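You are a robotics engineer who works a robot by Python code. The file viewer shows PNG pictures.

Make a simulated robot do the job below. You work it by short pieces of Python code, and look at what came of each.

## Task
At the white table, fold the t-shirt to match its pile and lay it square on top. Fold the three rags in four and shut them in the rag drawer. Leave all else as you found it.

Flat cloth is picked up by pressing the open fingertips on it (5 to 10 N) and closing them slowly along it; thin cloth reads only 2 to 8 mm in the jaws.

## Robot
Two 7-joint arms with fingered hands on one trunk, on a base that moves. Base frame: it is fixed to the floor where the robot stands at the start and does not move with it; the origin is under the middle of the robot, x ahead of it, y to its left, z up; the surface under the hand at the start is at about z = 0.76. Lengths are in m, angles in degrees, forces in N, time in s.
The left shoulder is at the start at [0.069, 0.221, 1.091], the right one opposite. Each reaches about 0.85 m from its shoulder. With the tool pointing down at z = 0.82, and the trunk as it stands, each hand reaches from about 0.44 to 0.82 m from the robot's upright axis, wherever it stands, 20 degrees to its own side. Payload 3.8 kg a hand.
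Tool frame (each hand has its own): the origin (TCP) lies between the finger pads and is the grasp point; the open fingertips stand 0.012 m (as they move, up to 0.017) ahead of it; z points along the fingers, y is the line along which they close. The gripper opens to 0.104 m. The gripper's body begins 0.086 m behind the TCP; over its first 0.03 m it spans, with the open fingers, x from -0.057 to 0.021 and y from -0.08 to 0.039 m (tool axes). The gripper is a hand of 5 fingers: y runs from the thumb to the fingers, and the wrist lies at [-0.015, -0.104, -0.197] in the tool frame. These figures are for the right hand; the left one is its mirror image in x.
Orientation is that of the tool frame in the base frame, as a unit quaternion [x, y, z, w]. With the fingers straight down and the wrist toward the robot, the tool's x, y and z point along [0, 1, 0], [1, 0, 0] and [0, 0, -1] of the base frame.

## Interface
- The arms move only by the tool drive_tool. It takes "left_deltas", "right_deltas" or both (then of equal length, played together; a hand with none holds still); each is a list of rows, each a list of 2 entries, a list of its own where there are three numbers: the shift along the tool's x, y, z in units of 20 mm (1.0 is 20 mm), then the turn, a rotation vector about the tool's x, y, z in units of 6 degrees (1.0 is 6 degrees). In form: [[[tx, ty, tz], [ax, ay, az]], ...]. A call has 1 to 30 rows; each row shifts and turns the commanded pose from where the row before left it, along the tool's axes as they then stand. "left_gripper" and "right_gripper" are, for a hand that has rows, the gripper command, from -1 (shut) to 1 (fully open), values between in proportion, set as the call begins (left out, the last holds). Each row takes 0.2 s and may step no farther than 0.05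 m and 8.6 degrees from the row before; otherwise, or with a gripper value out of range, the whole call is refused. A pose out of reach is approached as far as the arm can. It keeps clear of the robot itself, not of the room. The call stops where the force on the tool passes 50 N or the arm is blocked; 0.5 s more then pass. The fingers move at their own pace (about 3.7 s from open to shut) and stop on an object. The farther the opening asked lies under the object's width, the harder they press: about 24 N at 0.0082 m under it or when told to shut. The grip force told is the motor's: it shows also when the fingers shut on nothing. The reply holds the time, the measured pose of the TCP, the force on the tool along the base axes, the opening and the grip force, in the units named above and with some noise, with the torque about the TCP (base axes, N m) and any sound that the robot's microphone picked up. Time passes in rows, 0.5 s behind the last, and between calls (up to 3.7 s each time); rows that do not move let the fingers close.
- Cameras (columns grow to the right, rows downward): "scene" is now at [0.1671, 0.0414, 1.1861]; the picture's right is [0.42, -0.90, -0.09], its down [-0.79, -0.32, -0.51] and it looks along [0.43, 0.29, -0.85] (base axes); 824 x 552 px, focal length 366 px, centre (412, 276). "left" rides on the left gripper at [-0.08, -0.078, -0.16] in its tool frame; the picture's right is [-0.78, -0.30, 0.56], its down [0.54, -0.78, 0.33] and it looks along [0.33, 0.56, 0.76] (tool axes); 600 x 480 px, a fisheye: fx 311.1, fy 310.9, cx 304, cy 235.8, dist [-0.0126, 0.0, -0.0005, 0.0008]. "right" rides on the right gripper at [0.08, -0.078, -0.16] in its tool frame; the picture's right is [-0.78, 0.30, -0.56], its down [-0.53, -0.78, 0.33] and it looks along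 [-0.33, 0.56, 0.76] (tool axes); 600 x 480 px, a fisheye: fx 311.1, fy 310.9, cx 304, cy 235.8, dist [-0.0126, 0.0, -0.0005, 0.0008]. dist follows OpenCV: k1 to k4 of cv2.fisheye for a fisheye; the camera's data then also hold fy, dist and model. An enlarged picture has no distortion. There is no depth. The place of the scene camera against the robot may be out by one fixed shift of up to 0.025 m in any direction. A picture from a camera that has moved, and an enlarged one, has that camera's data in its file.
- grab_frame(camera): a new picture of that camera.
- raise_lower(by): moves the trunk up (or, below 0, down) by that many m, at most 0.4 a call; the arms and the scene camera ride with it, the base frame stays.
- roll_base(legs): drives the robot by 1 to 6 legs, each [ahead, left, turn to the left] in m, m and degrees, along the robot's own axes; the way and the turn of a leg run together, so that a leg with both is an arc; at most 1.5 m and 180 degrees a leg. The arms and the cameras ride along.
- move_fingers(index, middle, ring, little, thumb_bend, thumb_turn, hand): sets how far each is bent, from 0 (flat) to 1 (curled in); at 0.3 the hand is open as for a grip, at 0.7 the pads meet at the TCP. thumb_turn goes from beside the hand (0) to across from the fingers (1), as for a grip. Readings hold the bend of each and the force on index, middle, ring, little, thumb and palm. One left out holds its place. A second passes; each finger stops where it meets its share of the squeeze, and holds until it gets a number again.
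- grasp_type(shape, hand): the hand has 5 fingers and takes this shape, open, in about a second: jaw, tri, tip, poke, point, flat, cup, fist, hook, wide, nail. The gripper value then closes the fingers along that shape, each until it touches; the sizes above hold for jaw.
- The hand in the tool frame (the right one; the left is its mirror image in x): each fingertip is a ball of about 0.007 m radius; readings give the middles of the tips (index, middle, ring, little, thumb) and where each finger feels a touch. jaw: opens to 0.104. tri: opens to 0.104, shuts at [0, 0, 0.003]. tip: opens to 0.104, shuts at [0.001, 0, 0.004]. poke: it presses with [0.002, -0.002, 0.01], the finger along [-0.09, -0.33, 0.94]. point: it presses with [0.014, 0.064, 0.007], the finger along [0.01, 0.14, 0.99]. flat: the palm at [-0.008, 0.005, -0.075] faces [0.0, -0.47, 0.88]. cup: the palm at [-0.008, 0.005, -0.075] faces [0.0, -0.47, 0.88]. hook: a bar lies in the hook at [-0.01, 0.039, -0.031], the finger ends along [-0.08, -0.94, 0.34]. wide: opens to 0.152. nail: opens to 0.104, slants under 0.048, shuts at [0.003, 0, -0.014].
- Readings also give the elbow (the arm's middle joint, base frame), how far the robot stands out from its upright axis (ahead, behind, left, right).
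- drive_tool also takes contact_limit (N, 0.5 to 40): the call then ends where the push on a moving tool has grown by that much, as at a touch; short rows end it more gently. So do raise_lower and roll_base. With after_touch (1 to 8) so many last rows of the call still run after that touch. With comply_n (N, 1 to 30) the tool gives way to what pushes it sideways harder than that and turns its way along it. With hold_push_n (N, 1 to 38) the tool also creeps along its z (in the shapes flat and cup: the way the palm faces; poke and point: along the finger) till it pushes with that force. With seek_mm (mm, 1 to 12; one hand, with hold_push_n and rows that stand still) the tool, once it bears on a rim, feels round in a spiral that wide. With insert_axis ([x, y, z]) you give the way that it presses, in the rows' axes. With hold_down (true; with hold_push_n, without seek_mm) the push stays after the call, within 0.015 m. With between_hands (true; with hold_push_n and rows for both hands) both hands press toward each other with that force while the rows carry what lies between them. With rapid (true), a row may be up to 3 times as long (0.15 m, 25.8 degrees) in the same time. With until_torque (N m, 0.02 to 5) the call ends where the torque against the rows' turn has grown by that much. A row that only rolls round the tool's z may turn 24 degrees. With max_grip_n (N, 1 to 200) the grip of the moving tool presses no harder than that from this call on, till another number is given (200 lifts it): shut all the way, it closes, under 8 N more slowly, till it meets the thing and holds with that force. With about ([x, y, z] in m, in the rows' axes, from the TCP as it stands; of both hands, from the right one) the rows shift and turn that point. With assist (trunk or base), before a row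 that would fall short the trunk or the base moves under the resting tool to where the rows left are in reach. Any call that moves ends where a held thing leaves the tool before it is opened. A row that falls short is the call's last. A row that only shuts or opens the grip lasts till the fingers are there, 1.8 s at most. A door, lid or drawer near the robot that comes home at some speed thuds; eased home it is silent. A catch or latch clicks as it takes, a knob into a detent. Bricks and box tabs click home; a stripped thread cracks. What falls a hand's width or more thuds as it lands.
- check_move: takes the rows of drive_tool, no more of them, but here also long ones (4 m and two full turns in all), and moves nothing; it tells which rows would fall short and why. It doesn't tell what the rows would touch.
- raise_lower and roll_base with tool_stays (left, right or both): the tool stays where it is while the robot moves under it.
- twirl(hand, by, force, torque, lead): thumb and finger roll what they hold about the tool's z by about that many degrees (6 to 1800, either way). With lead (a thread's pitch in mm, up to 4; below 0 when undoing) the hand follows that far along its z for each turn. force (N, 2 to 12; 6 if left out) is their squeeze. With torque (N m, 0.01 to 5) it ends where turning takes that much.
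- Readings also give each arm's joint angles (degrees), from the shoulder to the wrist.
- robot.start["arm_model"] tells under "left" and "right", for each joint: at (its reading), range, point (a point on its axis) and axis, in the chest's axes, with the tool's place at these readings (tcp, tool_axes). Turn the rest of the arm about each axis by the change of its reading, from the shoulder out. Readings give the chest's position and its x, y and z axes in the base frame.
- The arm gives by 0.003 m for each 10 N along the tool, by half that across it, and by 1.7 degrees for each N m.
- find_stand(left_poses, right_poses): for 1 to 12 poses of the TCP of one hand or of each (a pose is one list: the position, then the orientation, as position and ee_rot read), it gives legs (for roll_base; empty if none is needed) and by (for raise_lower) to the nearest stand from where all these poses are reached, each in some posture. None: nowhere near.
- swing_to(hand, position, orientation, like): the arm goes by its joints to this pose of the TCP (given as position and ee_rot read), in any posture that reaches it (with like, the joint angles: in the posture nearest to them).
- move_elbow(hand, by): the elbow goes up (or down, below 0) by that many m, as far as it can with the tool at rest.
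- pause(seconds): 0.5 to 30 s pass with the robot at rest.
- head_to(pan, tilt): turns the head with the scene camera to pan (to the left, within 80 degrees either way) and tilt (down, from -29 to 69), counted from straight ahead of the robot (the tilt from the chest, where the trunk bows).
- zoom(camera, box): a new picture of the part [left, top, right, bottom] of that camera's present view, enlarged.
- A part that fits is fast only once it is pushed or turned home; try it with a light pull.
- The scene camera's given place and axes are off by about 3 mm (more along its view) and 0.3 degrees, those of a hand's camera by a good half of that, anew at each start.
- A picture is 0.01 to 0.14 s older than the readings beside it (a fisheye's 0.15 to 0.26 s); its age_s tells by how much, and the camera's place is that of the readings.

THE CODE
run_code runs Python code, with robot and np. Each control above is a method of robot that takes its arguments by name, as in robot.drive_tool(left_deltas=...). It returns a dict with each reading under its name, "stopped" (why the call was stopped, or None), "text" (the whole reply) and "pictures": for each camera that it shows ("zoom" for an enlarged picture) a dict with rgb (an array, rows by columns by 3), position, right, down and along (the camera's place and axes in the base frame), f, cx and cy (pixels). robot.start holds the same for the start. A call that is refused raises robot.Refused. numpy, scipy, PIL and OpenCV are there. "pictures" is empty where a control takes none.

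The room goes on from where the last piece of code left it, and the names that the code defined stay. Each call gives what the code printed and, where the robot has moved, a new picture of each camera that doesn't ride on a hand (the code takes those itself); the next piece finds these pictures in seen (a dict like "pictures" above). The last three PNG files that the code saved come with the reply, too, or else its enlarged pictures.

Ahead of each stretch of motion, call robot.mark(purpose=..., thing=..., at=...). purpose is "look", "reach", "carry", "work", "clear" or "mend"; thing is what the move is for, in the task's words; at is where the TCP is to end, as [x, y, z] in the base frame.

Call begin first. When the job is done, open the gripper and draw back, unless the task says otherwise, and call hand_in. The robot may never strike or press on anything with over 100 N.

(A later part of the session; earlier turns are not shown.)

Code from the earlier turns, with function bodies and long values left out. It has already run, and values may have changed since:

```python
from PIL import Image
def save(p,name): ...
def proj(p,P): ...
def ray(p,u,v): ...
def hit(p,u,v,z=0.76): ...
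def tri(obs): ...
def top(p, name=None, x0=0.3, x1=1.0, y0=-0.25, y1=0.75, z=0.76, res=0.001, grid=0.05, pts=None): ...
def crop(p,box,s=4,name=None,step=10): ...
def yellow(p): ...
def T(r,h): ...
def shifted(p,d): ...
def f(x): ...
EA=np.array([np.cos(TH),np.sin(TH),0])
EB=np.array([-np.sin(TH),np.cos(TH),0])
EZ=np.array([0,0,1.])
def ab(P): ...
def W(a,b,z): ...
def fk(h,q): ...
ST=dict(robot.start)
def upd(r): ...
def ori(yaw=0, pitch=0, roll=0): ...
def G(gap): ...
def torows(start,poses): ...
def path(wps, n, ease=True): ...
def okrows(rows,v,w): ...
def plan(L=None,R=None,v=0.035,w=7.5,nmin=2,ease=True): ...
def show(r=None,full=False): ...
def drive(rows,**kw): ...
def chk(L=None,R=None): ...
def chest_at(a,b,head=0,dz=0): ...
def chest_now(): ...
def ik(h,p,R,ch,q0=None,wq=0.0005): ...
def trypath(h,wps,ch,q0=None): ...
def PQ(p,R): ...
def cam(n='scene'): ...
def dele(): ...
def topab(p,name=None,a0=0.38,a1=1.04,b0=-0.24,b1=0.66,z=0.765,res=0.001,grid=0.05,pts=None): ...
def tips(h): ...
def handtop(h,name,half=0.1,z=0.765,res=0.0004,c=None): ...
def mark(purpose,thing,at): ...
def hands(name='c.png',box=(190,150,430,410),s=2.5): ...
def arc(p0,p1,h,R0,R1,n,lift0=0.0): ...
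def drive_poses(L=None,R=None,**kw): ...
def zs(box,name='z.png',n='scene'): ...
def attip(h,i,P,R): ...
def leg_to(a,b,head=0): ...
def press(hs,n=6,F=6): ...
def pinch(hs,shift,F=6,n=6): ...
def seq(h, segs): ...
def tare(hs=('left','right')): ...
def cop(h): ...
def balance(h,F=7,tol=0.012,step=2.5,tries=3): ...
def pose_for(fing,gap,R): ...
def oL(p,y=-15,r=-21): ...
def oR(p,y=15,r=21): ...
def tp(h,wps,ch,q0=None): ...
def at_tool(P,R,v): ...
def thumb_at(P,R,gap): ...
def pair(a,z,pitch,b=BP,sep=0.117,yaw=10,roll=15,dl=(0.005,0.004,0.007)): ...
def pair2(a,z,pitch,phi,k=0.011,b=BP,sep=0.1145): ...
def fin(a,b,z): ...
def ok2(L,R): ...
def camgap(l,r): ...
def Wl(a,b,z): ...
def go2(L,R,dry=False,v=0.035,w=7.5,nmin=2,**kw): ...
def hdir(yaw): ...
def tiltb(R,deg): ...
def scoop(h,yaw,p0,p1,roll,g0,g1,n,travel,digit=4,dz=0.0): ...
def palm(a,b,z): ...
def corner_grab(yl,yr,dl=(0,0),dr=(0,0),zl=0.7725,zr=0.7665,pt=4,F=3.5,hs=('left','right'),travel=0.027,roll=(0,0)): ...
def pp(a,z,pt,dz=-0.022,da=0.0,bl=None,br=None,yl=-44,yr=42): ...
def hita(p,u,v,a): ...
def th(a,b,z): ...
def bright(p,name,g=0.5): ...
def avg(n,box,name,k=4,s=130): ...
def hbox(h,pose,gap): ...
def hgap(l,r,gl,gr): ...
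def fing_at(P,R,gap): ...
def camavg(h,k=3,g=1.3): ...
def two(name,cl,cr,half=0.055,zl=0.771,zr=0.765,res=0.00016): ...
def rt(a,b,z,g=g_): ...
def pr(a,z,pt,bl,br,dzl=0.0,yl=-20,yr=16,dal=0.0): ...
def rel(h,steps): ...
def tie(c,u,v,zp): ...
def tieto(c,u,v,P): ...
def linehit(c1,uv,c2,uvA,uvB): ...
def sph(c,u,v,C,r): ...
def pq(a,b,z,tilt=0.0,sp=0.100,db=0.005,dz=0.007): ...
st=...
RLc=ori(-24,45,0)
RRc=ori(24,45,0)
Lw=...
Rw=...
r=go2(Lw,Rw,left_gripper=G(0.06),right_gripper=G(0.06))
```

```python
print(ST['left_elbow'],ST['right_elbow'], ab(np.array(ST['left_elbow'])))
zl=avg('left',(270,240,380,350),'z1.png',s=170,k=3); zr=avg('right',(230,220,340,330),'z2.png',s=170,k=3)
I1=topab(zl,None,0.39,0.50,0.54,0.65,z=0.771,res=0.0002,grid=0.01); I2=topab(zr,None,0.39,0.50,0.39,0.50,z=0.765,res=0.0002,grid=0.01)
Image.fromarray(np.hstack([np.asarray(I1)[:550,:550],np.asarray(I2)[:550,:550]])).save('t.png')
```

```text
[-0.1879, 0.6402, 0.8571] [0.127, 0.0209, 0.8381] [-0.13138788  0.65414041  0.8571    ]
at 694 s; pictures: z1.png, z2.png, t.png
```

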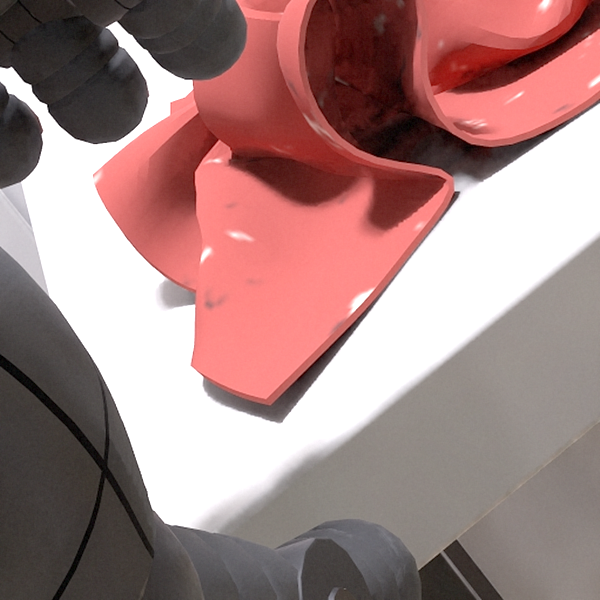

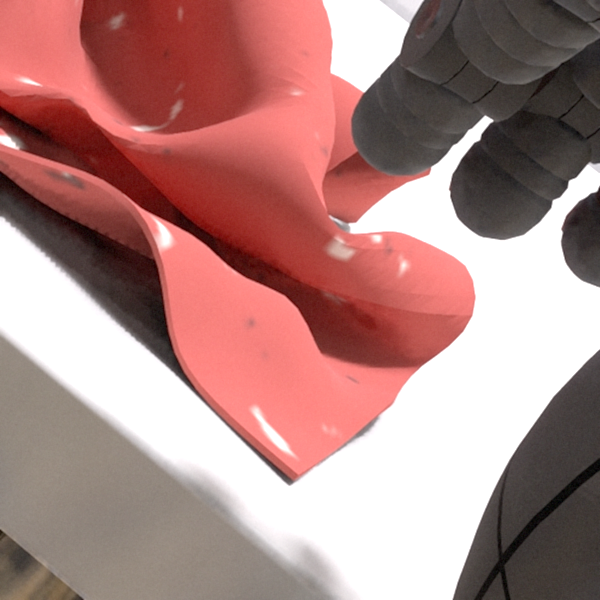

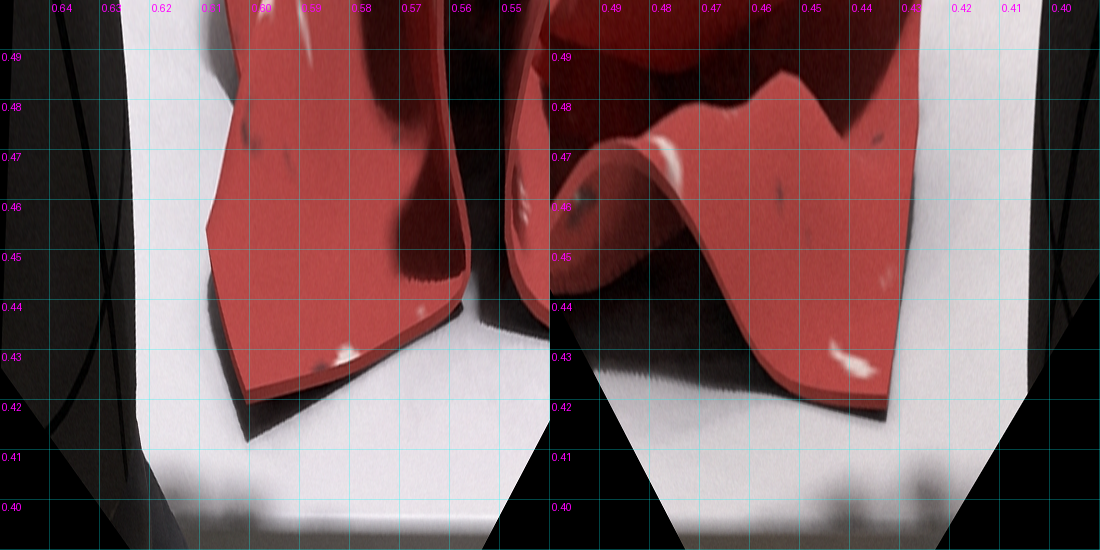

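```python
PL=W(0.4535,0.5895,0); PR=W(0.4545,0.4495,0)
def fp(P,z,R,g=0.06,da=0.0,db=0.0): return fing_at(P+EZ*z+EA*da+EB*db,R,g)
mark('reach','red rag',fp(PR,0.767,RRc)[0])
r=go2([fp(PL,0.792,RLc,da=-0.030),fp(PL,0.783,RLc,da=-0.006),fp(PL,0.780,RLc)],[fp(PR,0.786,RRc,da=-0.030),fp(PR,0.777,RRc,da=-0.006),fp(PR,0.774,RRc)],v=0.014)
F0={h:np.array(ST[h+'_force']) for h in ('left','right')}
hands('c0.png',box=(200,200,420,400),s=2.6)
r=drive_poses([fp(PL,z,RLc) for z in (0.777,0.775,0.773,0.772)],[fp(PR,z,RRc) for z in (0.771,0.769,0.767,0.766)],contact_limit=3); show(r)
print({h:np.round(np.array(ST[h+'_force'])-F0[h],1) for h in F0})
print(np.round([ab(q) for q in tips('left')],4),np.round([ab(q) for q in tips('right')],4))
hands('c.png',box=(200,200,420,400),s=2.6)
```

```text
n 6 camgap 0.153 tcpgap 0.162 ok
left ab [0.4265 0.6018 0.7557] rot [-43.8  -9.3  22.9] F [0.9, -0.3, -0.1] gap 0.0595 gf 0.1 ff [0.0, 0.0, 0.0, 0.1, 0.1, 0.1] q [-12.3, 22.9, 17.3, 111.7, 97.2, -32.3, -71.4]
right ab [0.4277 0.438  0.751 ] rot [-44.3   9.3 -22.9] F [0.3, 2.2, -0.6] gap 0.0631 gf 0.0 ff [0.0, 0.0, 0.0, 0.1, 0.1, 0.1] q [39.8, 18.1, -76.0, 100.9, -48.1, -51.3, 82.8]
t 695.2 base [-0.1019, 0.3007, 5.1] chest [-0.068, 0.3033, 1.0976]
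left ab [0.427  0.6012 0.7493] rot [-44.5  -9.7  22.6] F [1.3, 0.2, 0.1] gap 0.0595 gf 0.0 ff [0.1, 0.0, 0.0, 0.0, 0.0, 0.0] q [-11.6, 21.2, 17.3, 110.1, 99.0, -33.2, -74.8]
right ab [0.428  0.4374 0.7426] rot [-44.6   9.5 -22.5] F [0.0, 1.7, 1.4] gap 0.0604 gf 0.0 ff [0.0, 0.0, 0.0, 0.1, 0.0, 0.0] q [39.0, 17.8, -76.0, 99.3, -50.3, -50.6, 84.9]
t 697.1 base [-0.1019, 0.3007, 5.1] chest [-0.0684, 0.3031, 1.0977]
{'left': array([0.4, 0.5, 0.2]), 'right': array([-0.3, -0.5,  2. ])}
[[0.4509 0.5838 0.7725]
 [0.4583 0.6003 0.7723]
 [0.462  0.6154 0.7757]
 [0.4623 0.6314 0.7868]
 [0.4043 0.6112 0.7199]] [[0.4529 0.4542 0.7665]
 [0.4583 0.4385 0.7665]
 [0.4637 0.4223 0.7697]
 [0.4628 0.4068 0.7784]
 [0.4055 0.4281 0.7134]]
at 697 s; pictures: scene, c0.png, c.png
```

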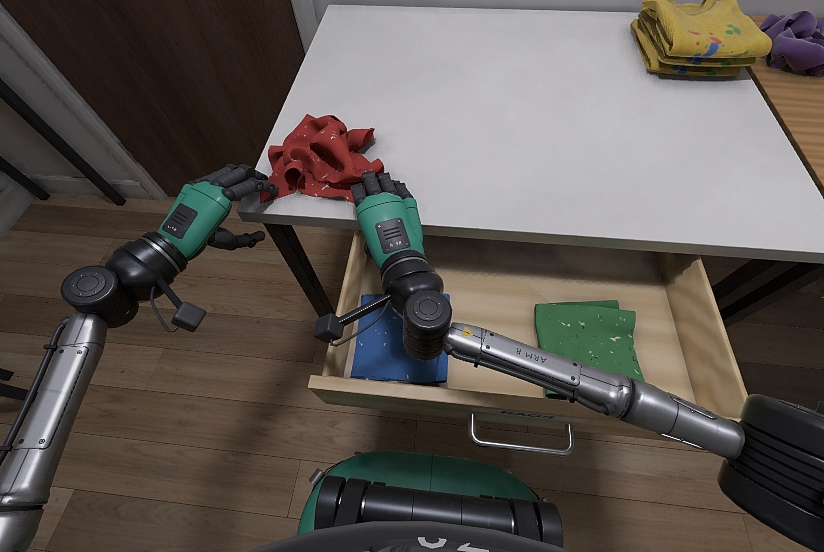

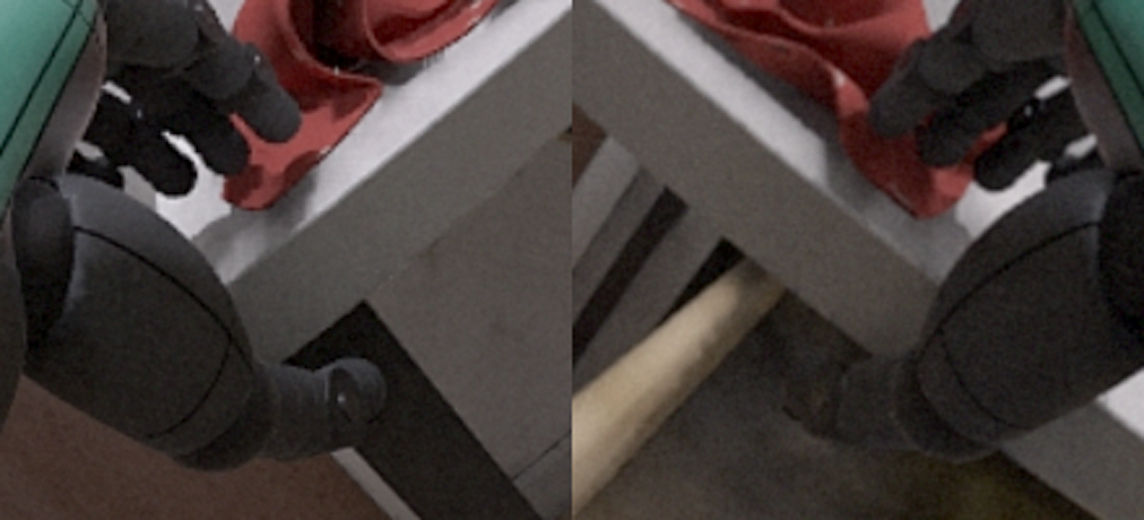

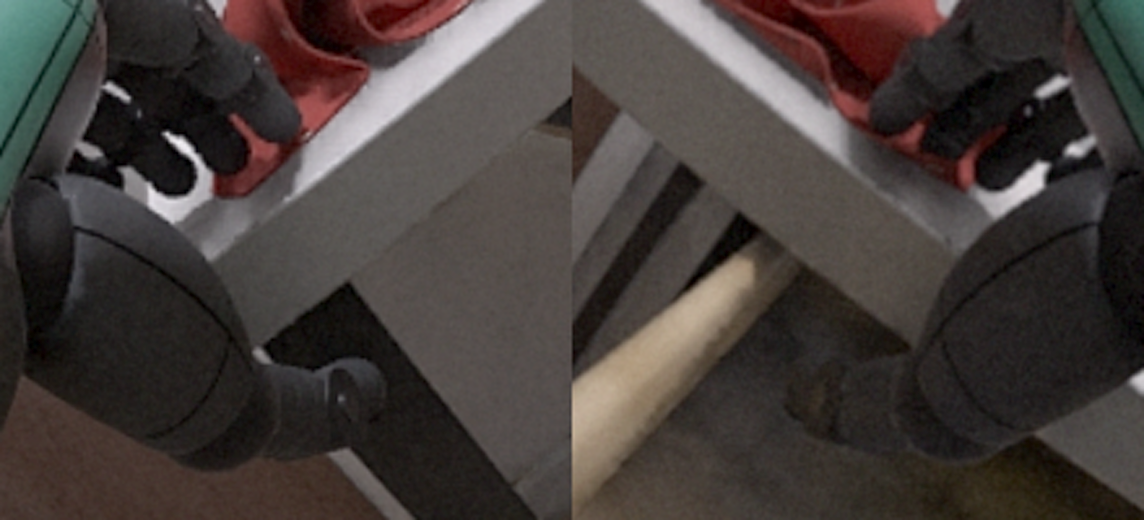

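```python
r=drive_poses([fp(PL,z,RLc,da=0.002) for z in (0.7715,0.7705,0.7695)],None,contact_limit=3); show(r)
print({h:np.round(np.array(ST[h+'_force'])-F0[h],1) for h in F0})
print(np.round([ab(q) for q in tips('left')[:2]],4))
zl=avg('left',(260,215,360,315),'z1.png',s=130,k=3); zr=avg('right',(240,215,340,315),'z2.png',s=130,k=3)
p=avg('scene',(235,160,315,220),'z.png',s=200,k=2)
```

```text
STOPPED stopped in row 3 (left hand): the force on the tool changed by as much as was asked; the commanded pose now lies on the row's line, as far along as the tool got
STOPPED stopped in row 3 (left hand): the force on the tool changed by as much as was asked; the commanded pose now lies on the row's line, as far along as the tool got
left ab [0.4282 0.6014 0.7475] rot [-44.4  -9.1  22.7] F [1.2, 0.0, 0.9] gap 0.0597 gf 0.1 ff [0.1, 0.1, 0.1, 0.0, 0.0, 0.0] q [-11.3, 21.2, 17.1, 109.8, 98.7, -33.1, -75.1]
right ab [0.4277 0.4373 0.7431] rot [-44.7   9.6 -22.5] F [-0.3, 1.5, 2.9] gap 0.0593 gf 0.1 ff [0.0, 0.1, 0.1, 0.0, 0.1, 0.1] q [39.0, 17.8, -76.0, 99.4, -50.4, -50.6, 84.9]
t 698.6 base [-0.1019, 0.3007, 5.1] chest [-0.0686, 0.303, 1.0977]
{'left': array([0.3, 0.3, 1. ]), 'right': array([-0.6, -0.7,  3.5])}
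[[0.4517 0.5846 0.7709]
 [0.4592 0.599  0.7716]]
at 699 s; pictures: scene, z1.png, z2.png, z.png
```

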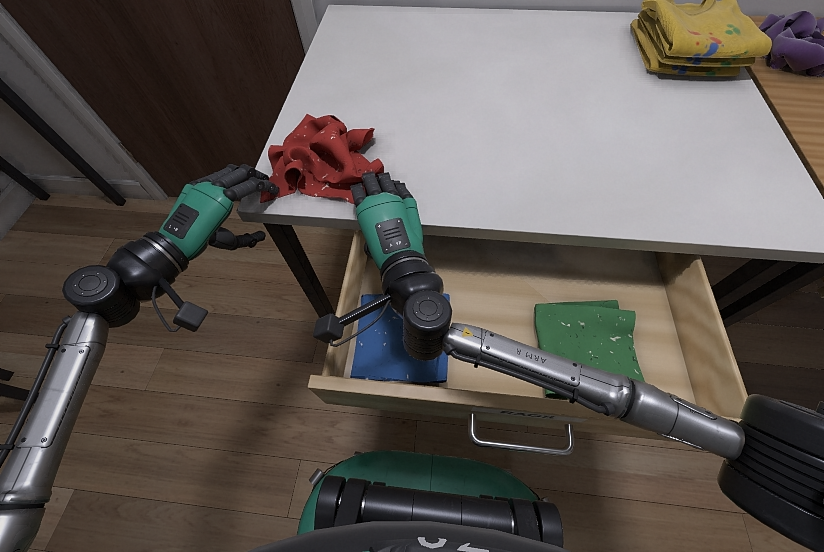

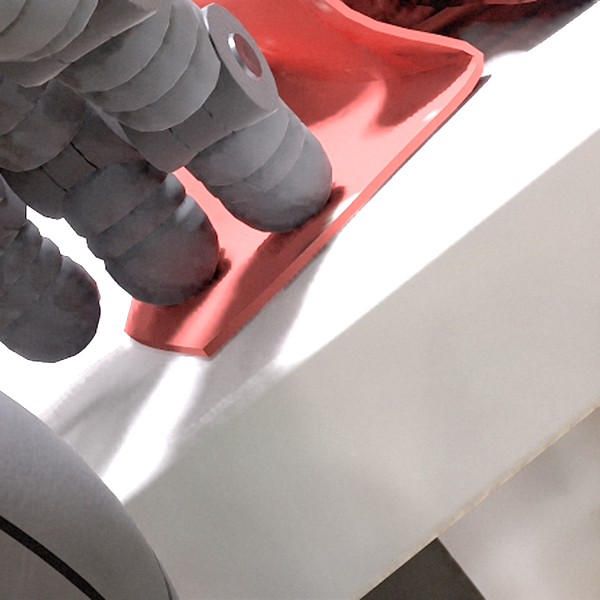

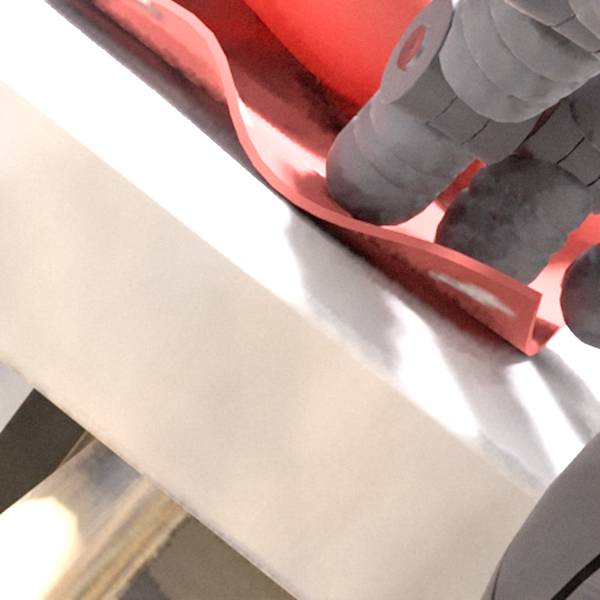

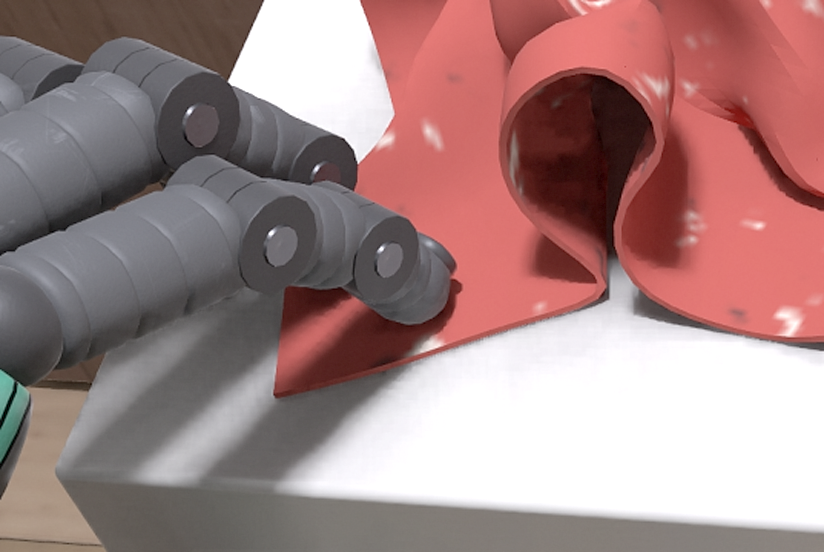

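```python
eL=[ab(hit(zl,u,v,0.7622))[0] for u,v in ((280,372),(450,238),(595,122))]; eR=[ab(hit(zr,u,v,0.7580))[0] for u,v in ((20,105),(200,245),(450,430))]
print(np.round(eL,4),np.round(eR,4))
mark('work','red rag',fp(PR,0.766,RRc,da=-0.04)[0])
pl,Rl_=T(ST,'left'); pr_,Rr_=T(ST,'right')
dl=0.0395; dr=0.0385
ts=[0.05,0.15,0.3,0.45,0.6,0.75,0.9,1.0]
r=drive_poses([(pl-EA*dl*t-EZ*0.0012,Rl_) for t in ts],[(pr_-EA*dr*t-EZ*0.0002,Rr_) for t in ts]); show(r)
print(np.round([ab(q) for q in tips('left')[:2]],4),np.round([ab(q) for q in tips('right')[:2]],4))
zl=avg('left',(260,215,360,315),'z1.png',s=130,k=3); zr=avg('right',(240,215,340,315),'z2.png',s=130,k=3)
p=avg('scene',(215,180,295,240),'z.png',s=200,k=2)
```

```text
[0.4119 0.4109 0.4105] [0.4042 0.4048 0.4083]
left ab [0.3895 0.6014 0.747 ] rot [-44.5  -9.2  22.8] F [1.6, -0.1, 2.4] gap 0.0597 gf 0.2 ff [0.0, 0.1, 0.1, 0.0, 0.0, 0.0] q [-18.6, 17.8, 21.0, 114.9, 101.6, -35.3, -79.0]
right ab [0.389  0.4367 0.743 ] rot [-44.7   9.6 -22.5] F [1.2, 2.3, 2.5] gap 0.0599 gf 0.1 ff [0.1, 0.0, 0.1, 0.1, 0.0, 0.0] q [34.9, 19.2, -77.5, 104.5, -53.5, -54.1, 83.6]
t 700.7 base [-0.1019, 0.3007, 5.1] chest [-0.0685, 0.303, 1.0977]
[[0.4138 0.5839 0.7707]
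 [0.4207 0.5997 0.7706]] [[0.4129 0.4539 0.7665]
 [0.4198 0.4377 0.7659]]
at 701 s; pictures: scene, z1.png, z2.png, z.png
```

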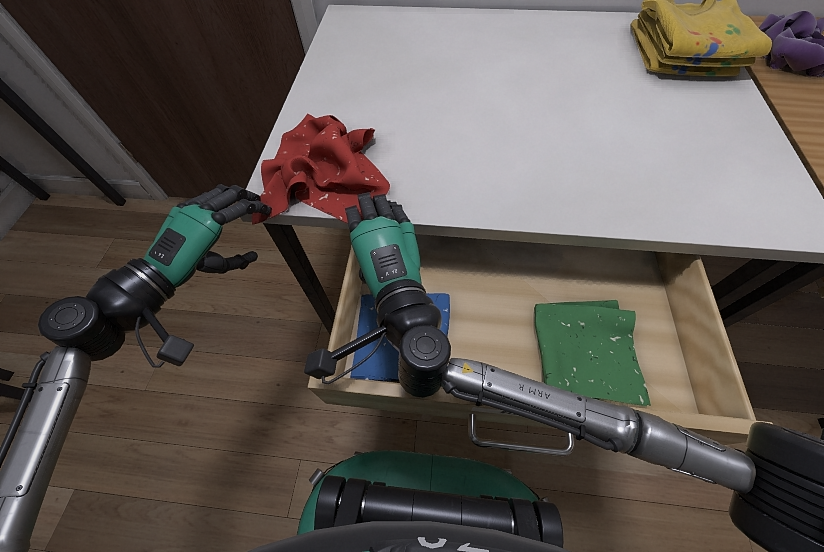

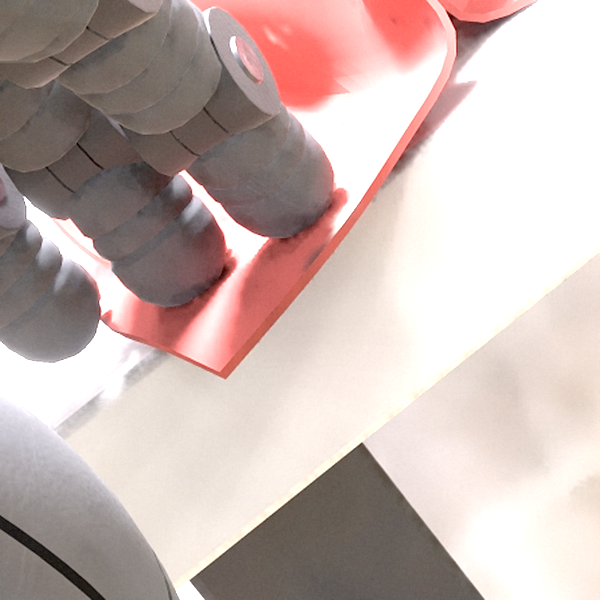

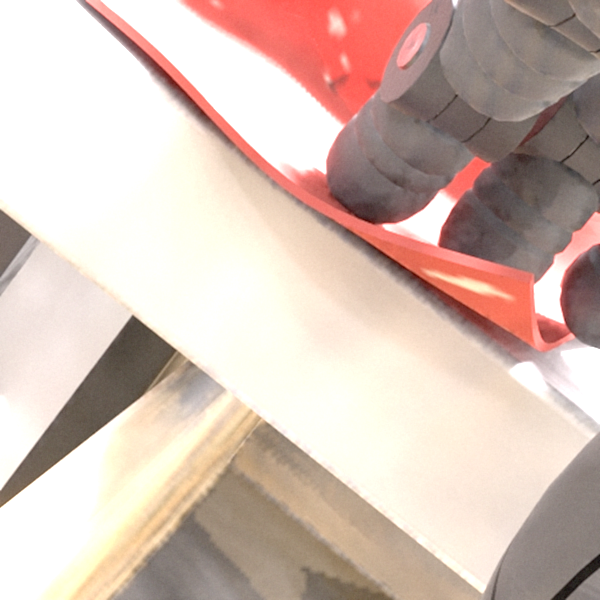

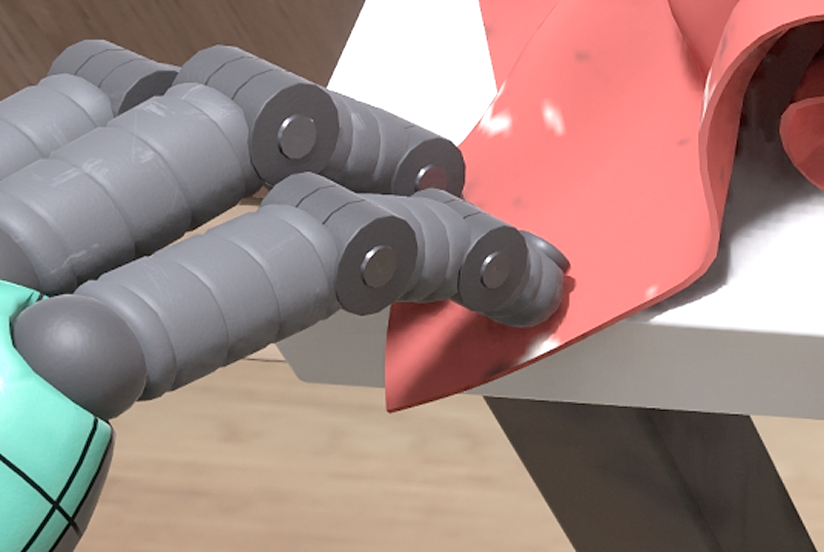

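```python
def fpt(h):
    p,R=T(ST,h); return p+R.apply([0,0.037,0.004])
FL_=fpt('left')-EZ*0.0006; FR_=fpt('right')-EZ*0.0006
gs=[max(0.0,0.06-0.0056*i) for i in range(1,13)]
Lp_=[fing_at(FL_-EA*0.001*min(1,i/3),RLc,g) for i,g in enumerate(gs,1)]+[fing_at(FL_-EA*0.001,RLc,0)]*2
Rp_=[fing_at(FR_-EA*0.0045*min(1,i/3),RRc,g) for i,g in enumerate(gs,1)]+[fing_at(FR_-EA*0.0045,RRc,0)]*2
r=drive_poses(Lp_,Rp_,left_gripper=-1,right_gripper=-1,max_grip_n=12); show(r)
zl=avg('left',(260,245,360,345),'z1.png',s=130,k=2); zr=avg('right',(240,245,340,345),'z2.png',s=130,k=2)
pl,Rl_=T(ST,'left'); pr_,Rr_=T(ST,'right')
mark('carry','red rag',pr_+EZ*0.05)
r=go2([(pl+EZ*0.012-EA*0.003,Rl_),(pl+EZ*0.05+EA*0.012,ori(-23,40))],[(pr_+EZ*0.012-EA*0.003,Rr_),(pr_+EZ*0.05+EA*0.012,ori(23,40))],v=0.014)
hands('c.png',box=(200,200,420,400),s=2.6)
```

```text
left ab [0.408  0.5927 0.7701] rot [-44.5  -9.1  22.6] F [1.4, 0.6, 7.8] gap 0.0 gf 11.7 ff [0.0, 0.1, 0.0, 0.1, 0.0, 0.1] q [-16.4, 21.6, 18.7, 117.0, 96.0, -31.8, -70.0]
right ab [0.4039 0.4449 0.7665] rot [-44.8   9.5 -22.6] F [1.2, 3.0, 5.7] gap 0.0 gf 12.2 ff [0.0, 0.0, 0.0, 0.0, 0.0, 0.0] q [38.0, 17.6, -76.6, 105.0, -48.8, -54.7, 80.2]
t 704.0 base [-0.1019, 0.3007, 5.1] chest [-0.0693, 0.3026, 1.0979]
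n 5 camgap 0.128 tcpgap 0.148 ok
left ab [0.4203 0.5925 0.8167] rot [-39.5  -8.4  22.2] F [0.6, 0.3, 0.0] gap 0.0 gf 12.2 ff [0.0, 0.1, 0.0, 0.1, 0.1, 0.1] q [-15.4, 32.0, 19.1, 124.1, 77.1, -30.7, -39.9]
right ab [0.4164 0.4455 0.8133] rot [-38.8   8.  -22.3] F [0.0, 2.1, -0.9] gap 0.0 gf 12.4 ff [0.1, 0.0, 0.0, 0.0, 0.1, 0.0] q [42.4, 15.7, -72.0, 111.1, -31.1, -61.2, 65.7]
t 705.8 base [-0.1019, 0.3007, 5.1] chest [-0.0681, 0.3034, 1.0979]
at 706 s; pictures: scene, z1.png, z2.png, c.png
```

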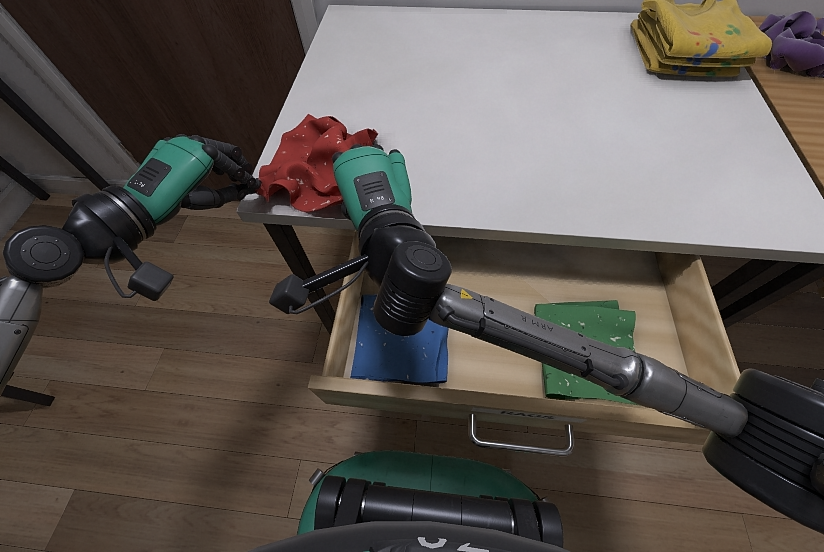

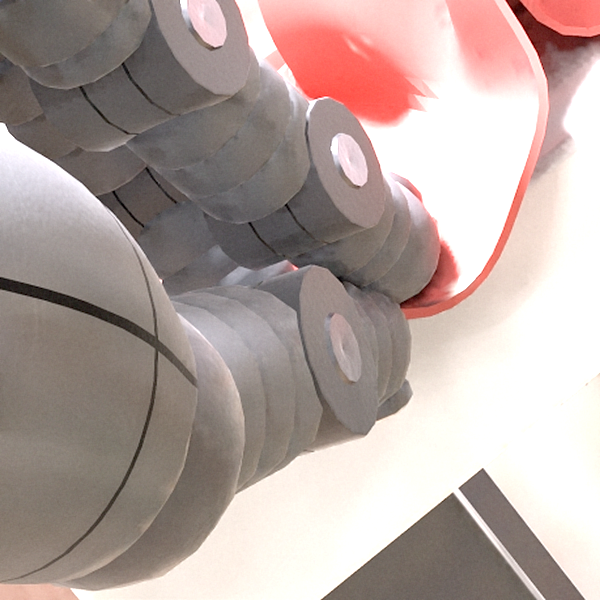

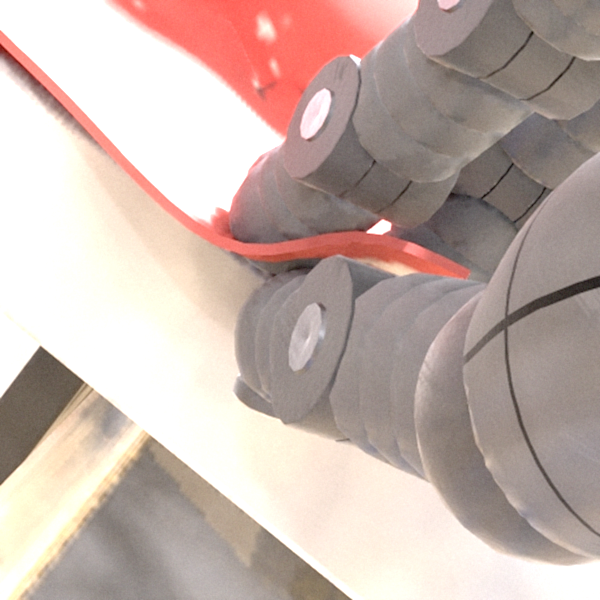

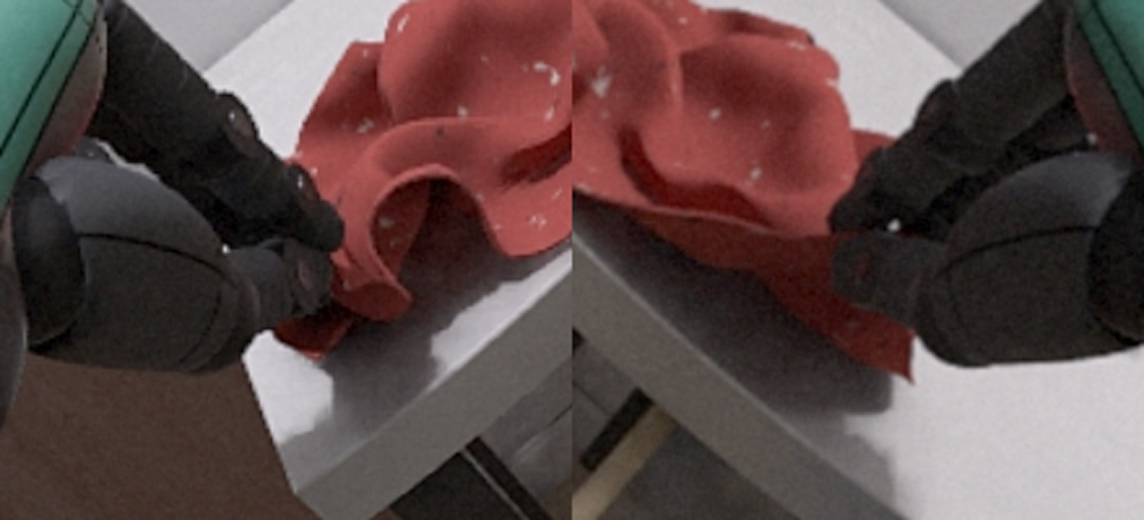

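```python
mark('work','red rag',W(0.425,0.195,1.055))
Lw=[(W(0.47,0.575,0.90),ori(-22,33)),(W(0.495,0.505,0.995),ori(-20,26)),(W(0.435,0.432,1.058),ori(-20,24))]
Rw=[(W(0.465,0.39,0.895),ori(20,33)),(W(0.49,0.282,0.992),ori(18,26)),(W(0.43,0.197,1.056),ori(18,24))]
r=go2(Lw,Rw,v=0.028)
if r is not None:
    print(ST['left_elbow'])
    z=avg('scene',(230,0,670,295),'z.png',s=200,k=1)
    hands('c.png',box=(100,0,600,480),s=1.3)
```

```text
n 18 camgap 0.131 tcpgap 0.151 ok
left ab [0.4369 0.4319 1.0577] rot [-23.3  -4.3  20. ] F [0.5, 0.2, -0.6] gap 0.0 gf 12.3 ff [0.0, 0.1, 0.1, 0.1, 0.1, 0.1] q [56.8, 33.8, -17.7, 133.3, 41.5, -94.5, 28.2]
right ab [0.429  0.1976 1.0556] rot [-23.8   3.7 -17.7] F [-0.3, 1.8, -0.6] gap 0.0 gf 11.6 ff [0.0, 0.0, 0.0, 0.1, 0.1, 0.0] q [62.3, 41.3, -26.1, 135.7, 42.3, -91.8, 38.7]
t 709.9 base [-0.1019, 0.3007, 5.1] chest [-0.0677, 0.3034, 1.0977]
[0.13, 0.6991, 0.934]
at 710 s; pictures: scene, z.png, c.png
```

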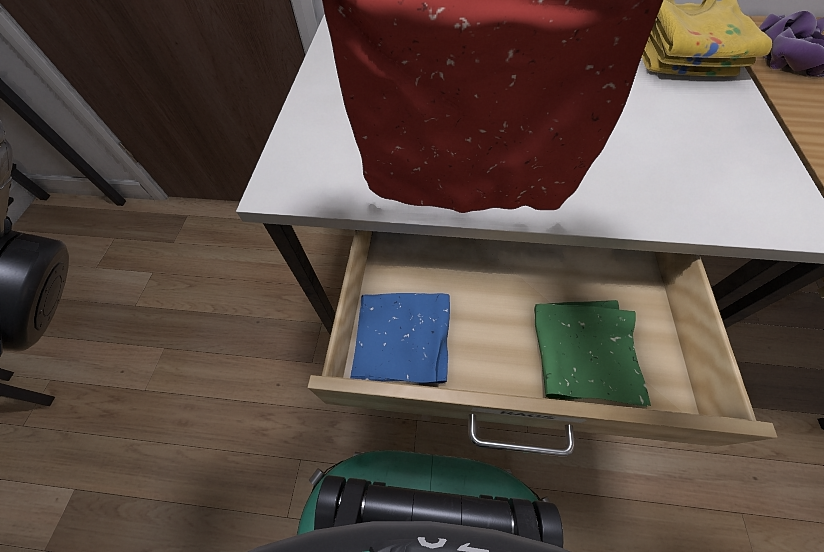

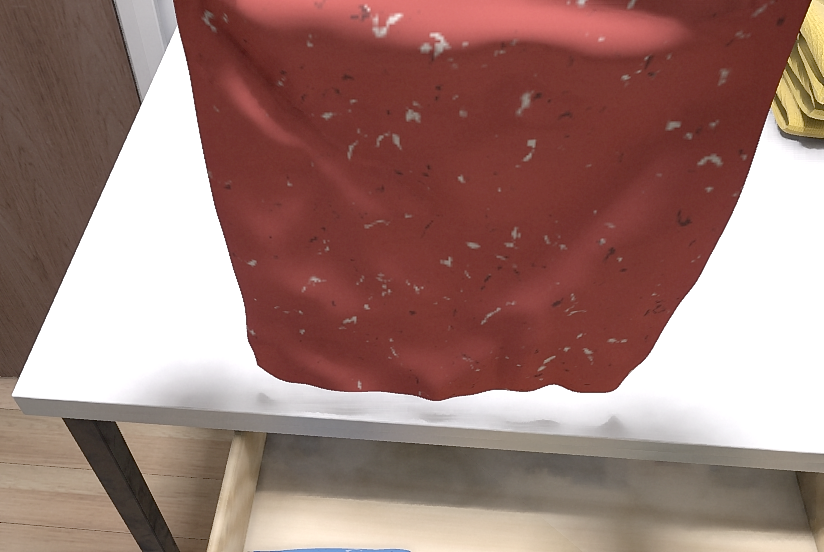

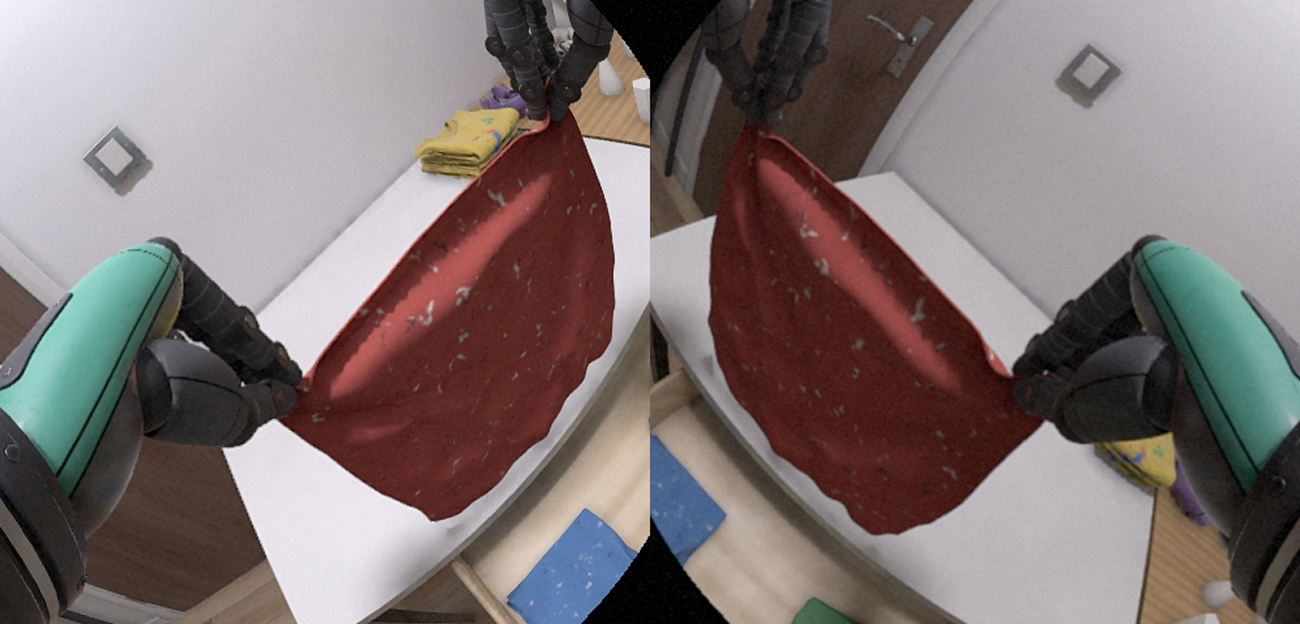

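```python
z=avg('scene',(510,150,620,224),'z.png',s=160,k=1)
z2=avg('right',(120,350,250,450),'z2.png',s=130,k=1)
z1=avg('left',(500,190,600,330),'z1.png',s=130,k=1)
```

```text
at 711 s; pictures: z.png, z2.png, z1.png
```

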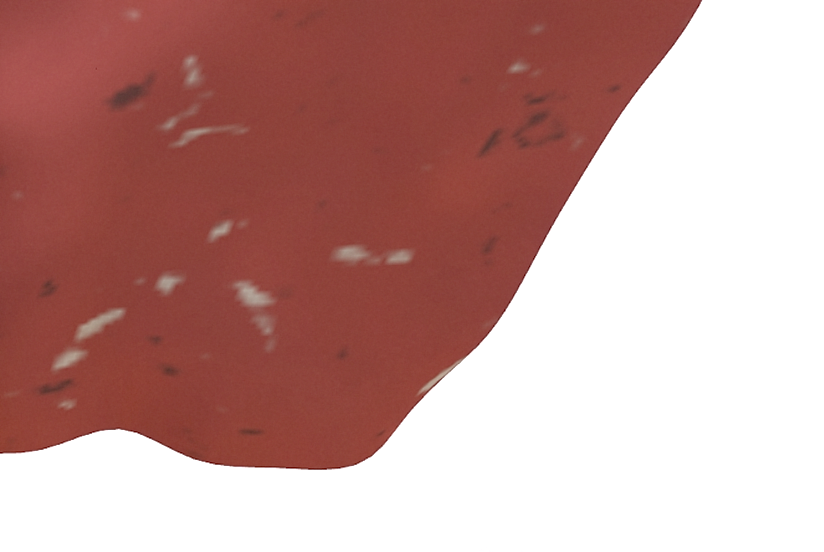

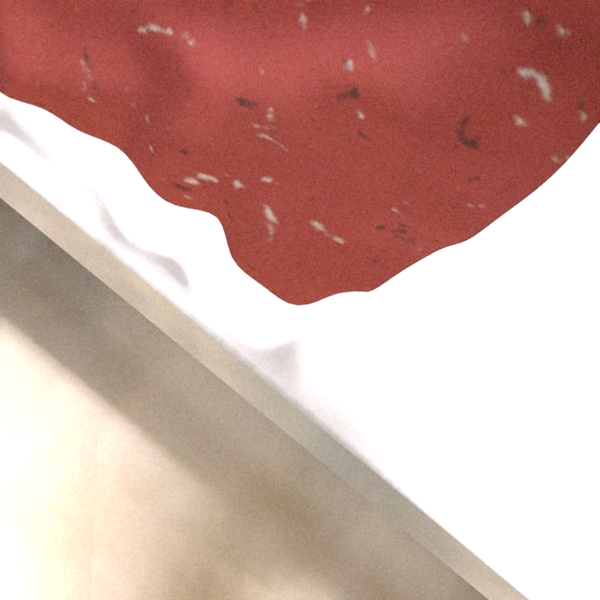

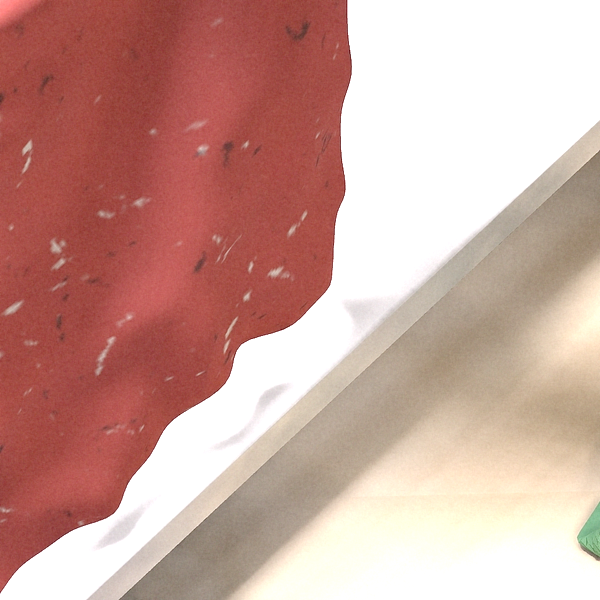

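```python
bl,br=0.425,0.184
mark('work','red rag',W(0.64,br,0.866))
wp=[pr(0.385,1.045,17,bl+0.003,br+0.007,0.002),pr(0.375,0.998,12,bl,br,0.002),pr(0.42,0.968,10,bl,br,0.002),pr(0.52,0.912,10,bl,br,0.002),pr(0.60,0.874,10,bl,br,0.002),pr(0.640,0.866,12,bl,br,0.002)]
r=go2([w[0] for w in wp],[w[1] for w in wp],v=0.021)
if r is not None:
    p=avg('scene',(320,30,650,260),'z.png',s=220,k=2)
    topab(p,'t.png',0.38,0.70,0.11,0.49,z=0.765,res=0.0005,grid=0.02)
    hands('c.png',box=(100,100,600,480),s=1.3)
```

```text
n 27 camgap 0.154 tcpgap 0.235 ok
left ab [0.6446 0.4264 0.8682] rot [-12.   -1.8  19.6] F [0.8, -1.6, 0.3] gap 0.0 gf 12.2 ff [0.0, 0.0, 0.0, 0.0, 0.0, 0.0] q [64.7, 22.2, -37.1, 77.4, 36.7, -62.9, 10.4]
right ab [0.6407 0.1836 0.8669] rot [-11.7   1.7 -15.8] F [-0.6, 2.4, -0.2] gap 0.0 gf 12.4 ff [0.0, 0.0, 0.0, 0.0, 0.1, 0.0] q [65.2, 25.4, -40.3, 80.1, 35.6, -63.2, 17.5]
t 717.2 base [-0.1019, 0.3007, 5.1] chest [-0.0678, 0.3033, 1.0975]
at 717 s; pictures: scene, z.png, t.png, c.png
```

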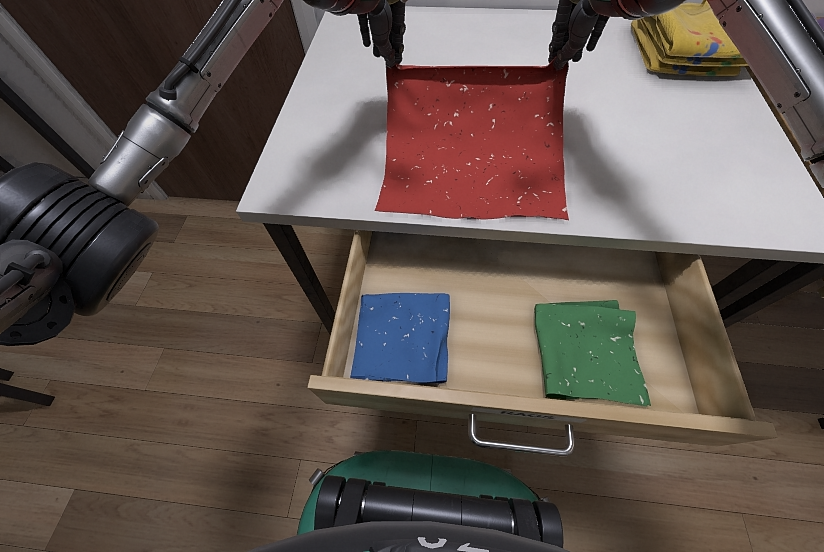

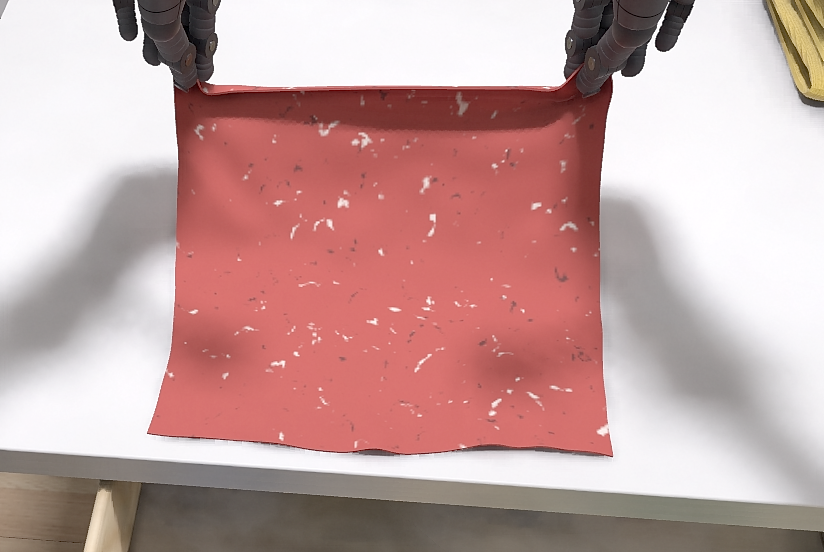

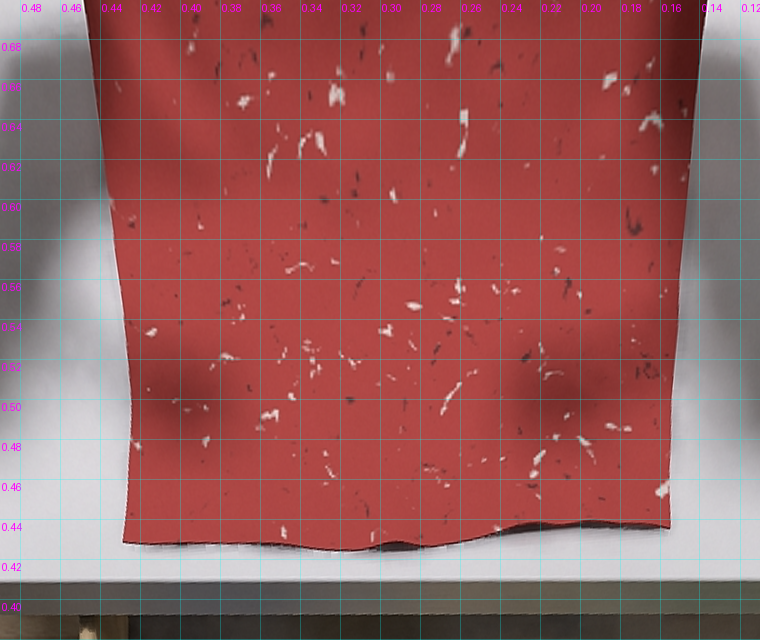

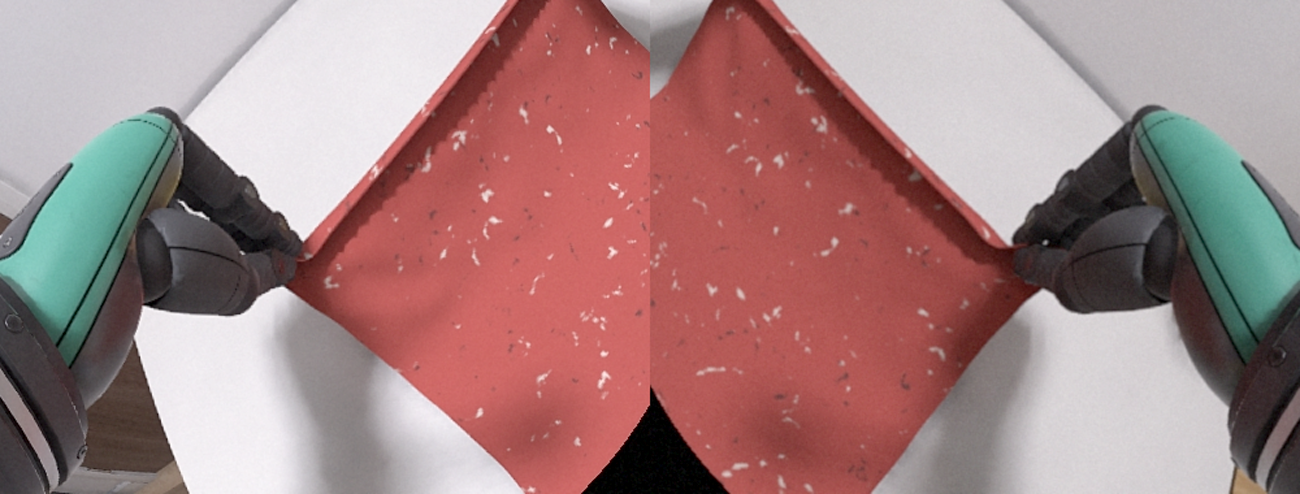

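```python
bl,br=0.417,0.181; af=0.451; dal=-0.007
mark('work','red rag',W(af,br,0.781))
wp=[pr(0.620,0.868,19,bl+0.003,br+0.002,0.003,dal=-0.002),pr(af+0.139,0.868,27,bl,br,0.004,dal=dal),pr(af+0.086,0.852,36,bl,br,0.006,dal=dal),pr(af+0.044,0.824,42,bl,br,0.007,dal=dal),pr(af+0.026,0.802,44,bl,br,0.007,dal=dal)]
r=go2([w[0] for w in wp],[w[1] for w in wp],v=0.018)
p=avg('scene',(330,100,630,260),'z.png',s=220,k=2)
hands('c.png',box=(100,100,600,480),s=1.3)
topab(p,'t.png',0.38,0.64,0.11,0.49,z=0.769,res=0.0005,grid=0.02)
```

```text
n 15 camgap 0.158 tcpgap 0.236 ok
left ab [0.475  0.4171 0.8085] rot [-43.5  -8.2  19.1] F [1.3, 0.2, 0.0] gap 0.0 gf 11.9 ff [0.0, 0.0, 0.0, 0.0, 0.0, 0.0] q [7.1, 31.8, -21.7, 121.7, -4.7, -25.1, 32.5]
right ab [0.4768 0.1811 0.8014] rot [-43.7   5.8 -15.2] F [0.7, 2.0, -0.8] gap 0.0 gf 12.1 ff [0.1, 0.1, 0.1, 0.1, 0.1, 0.0] q [6.2, 34.5, -22.5, 121.8, -17.3, -26.9, 46.1]
t 720.7 base [-0.1019, 0.3007, 5.1] chest [-0.068, 0.3032, 1.0977]
at 721 s; pictures: scene, z.png, c.png, t.png
```

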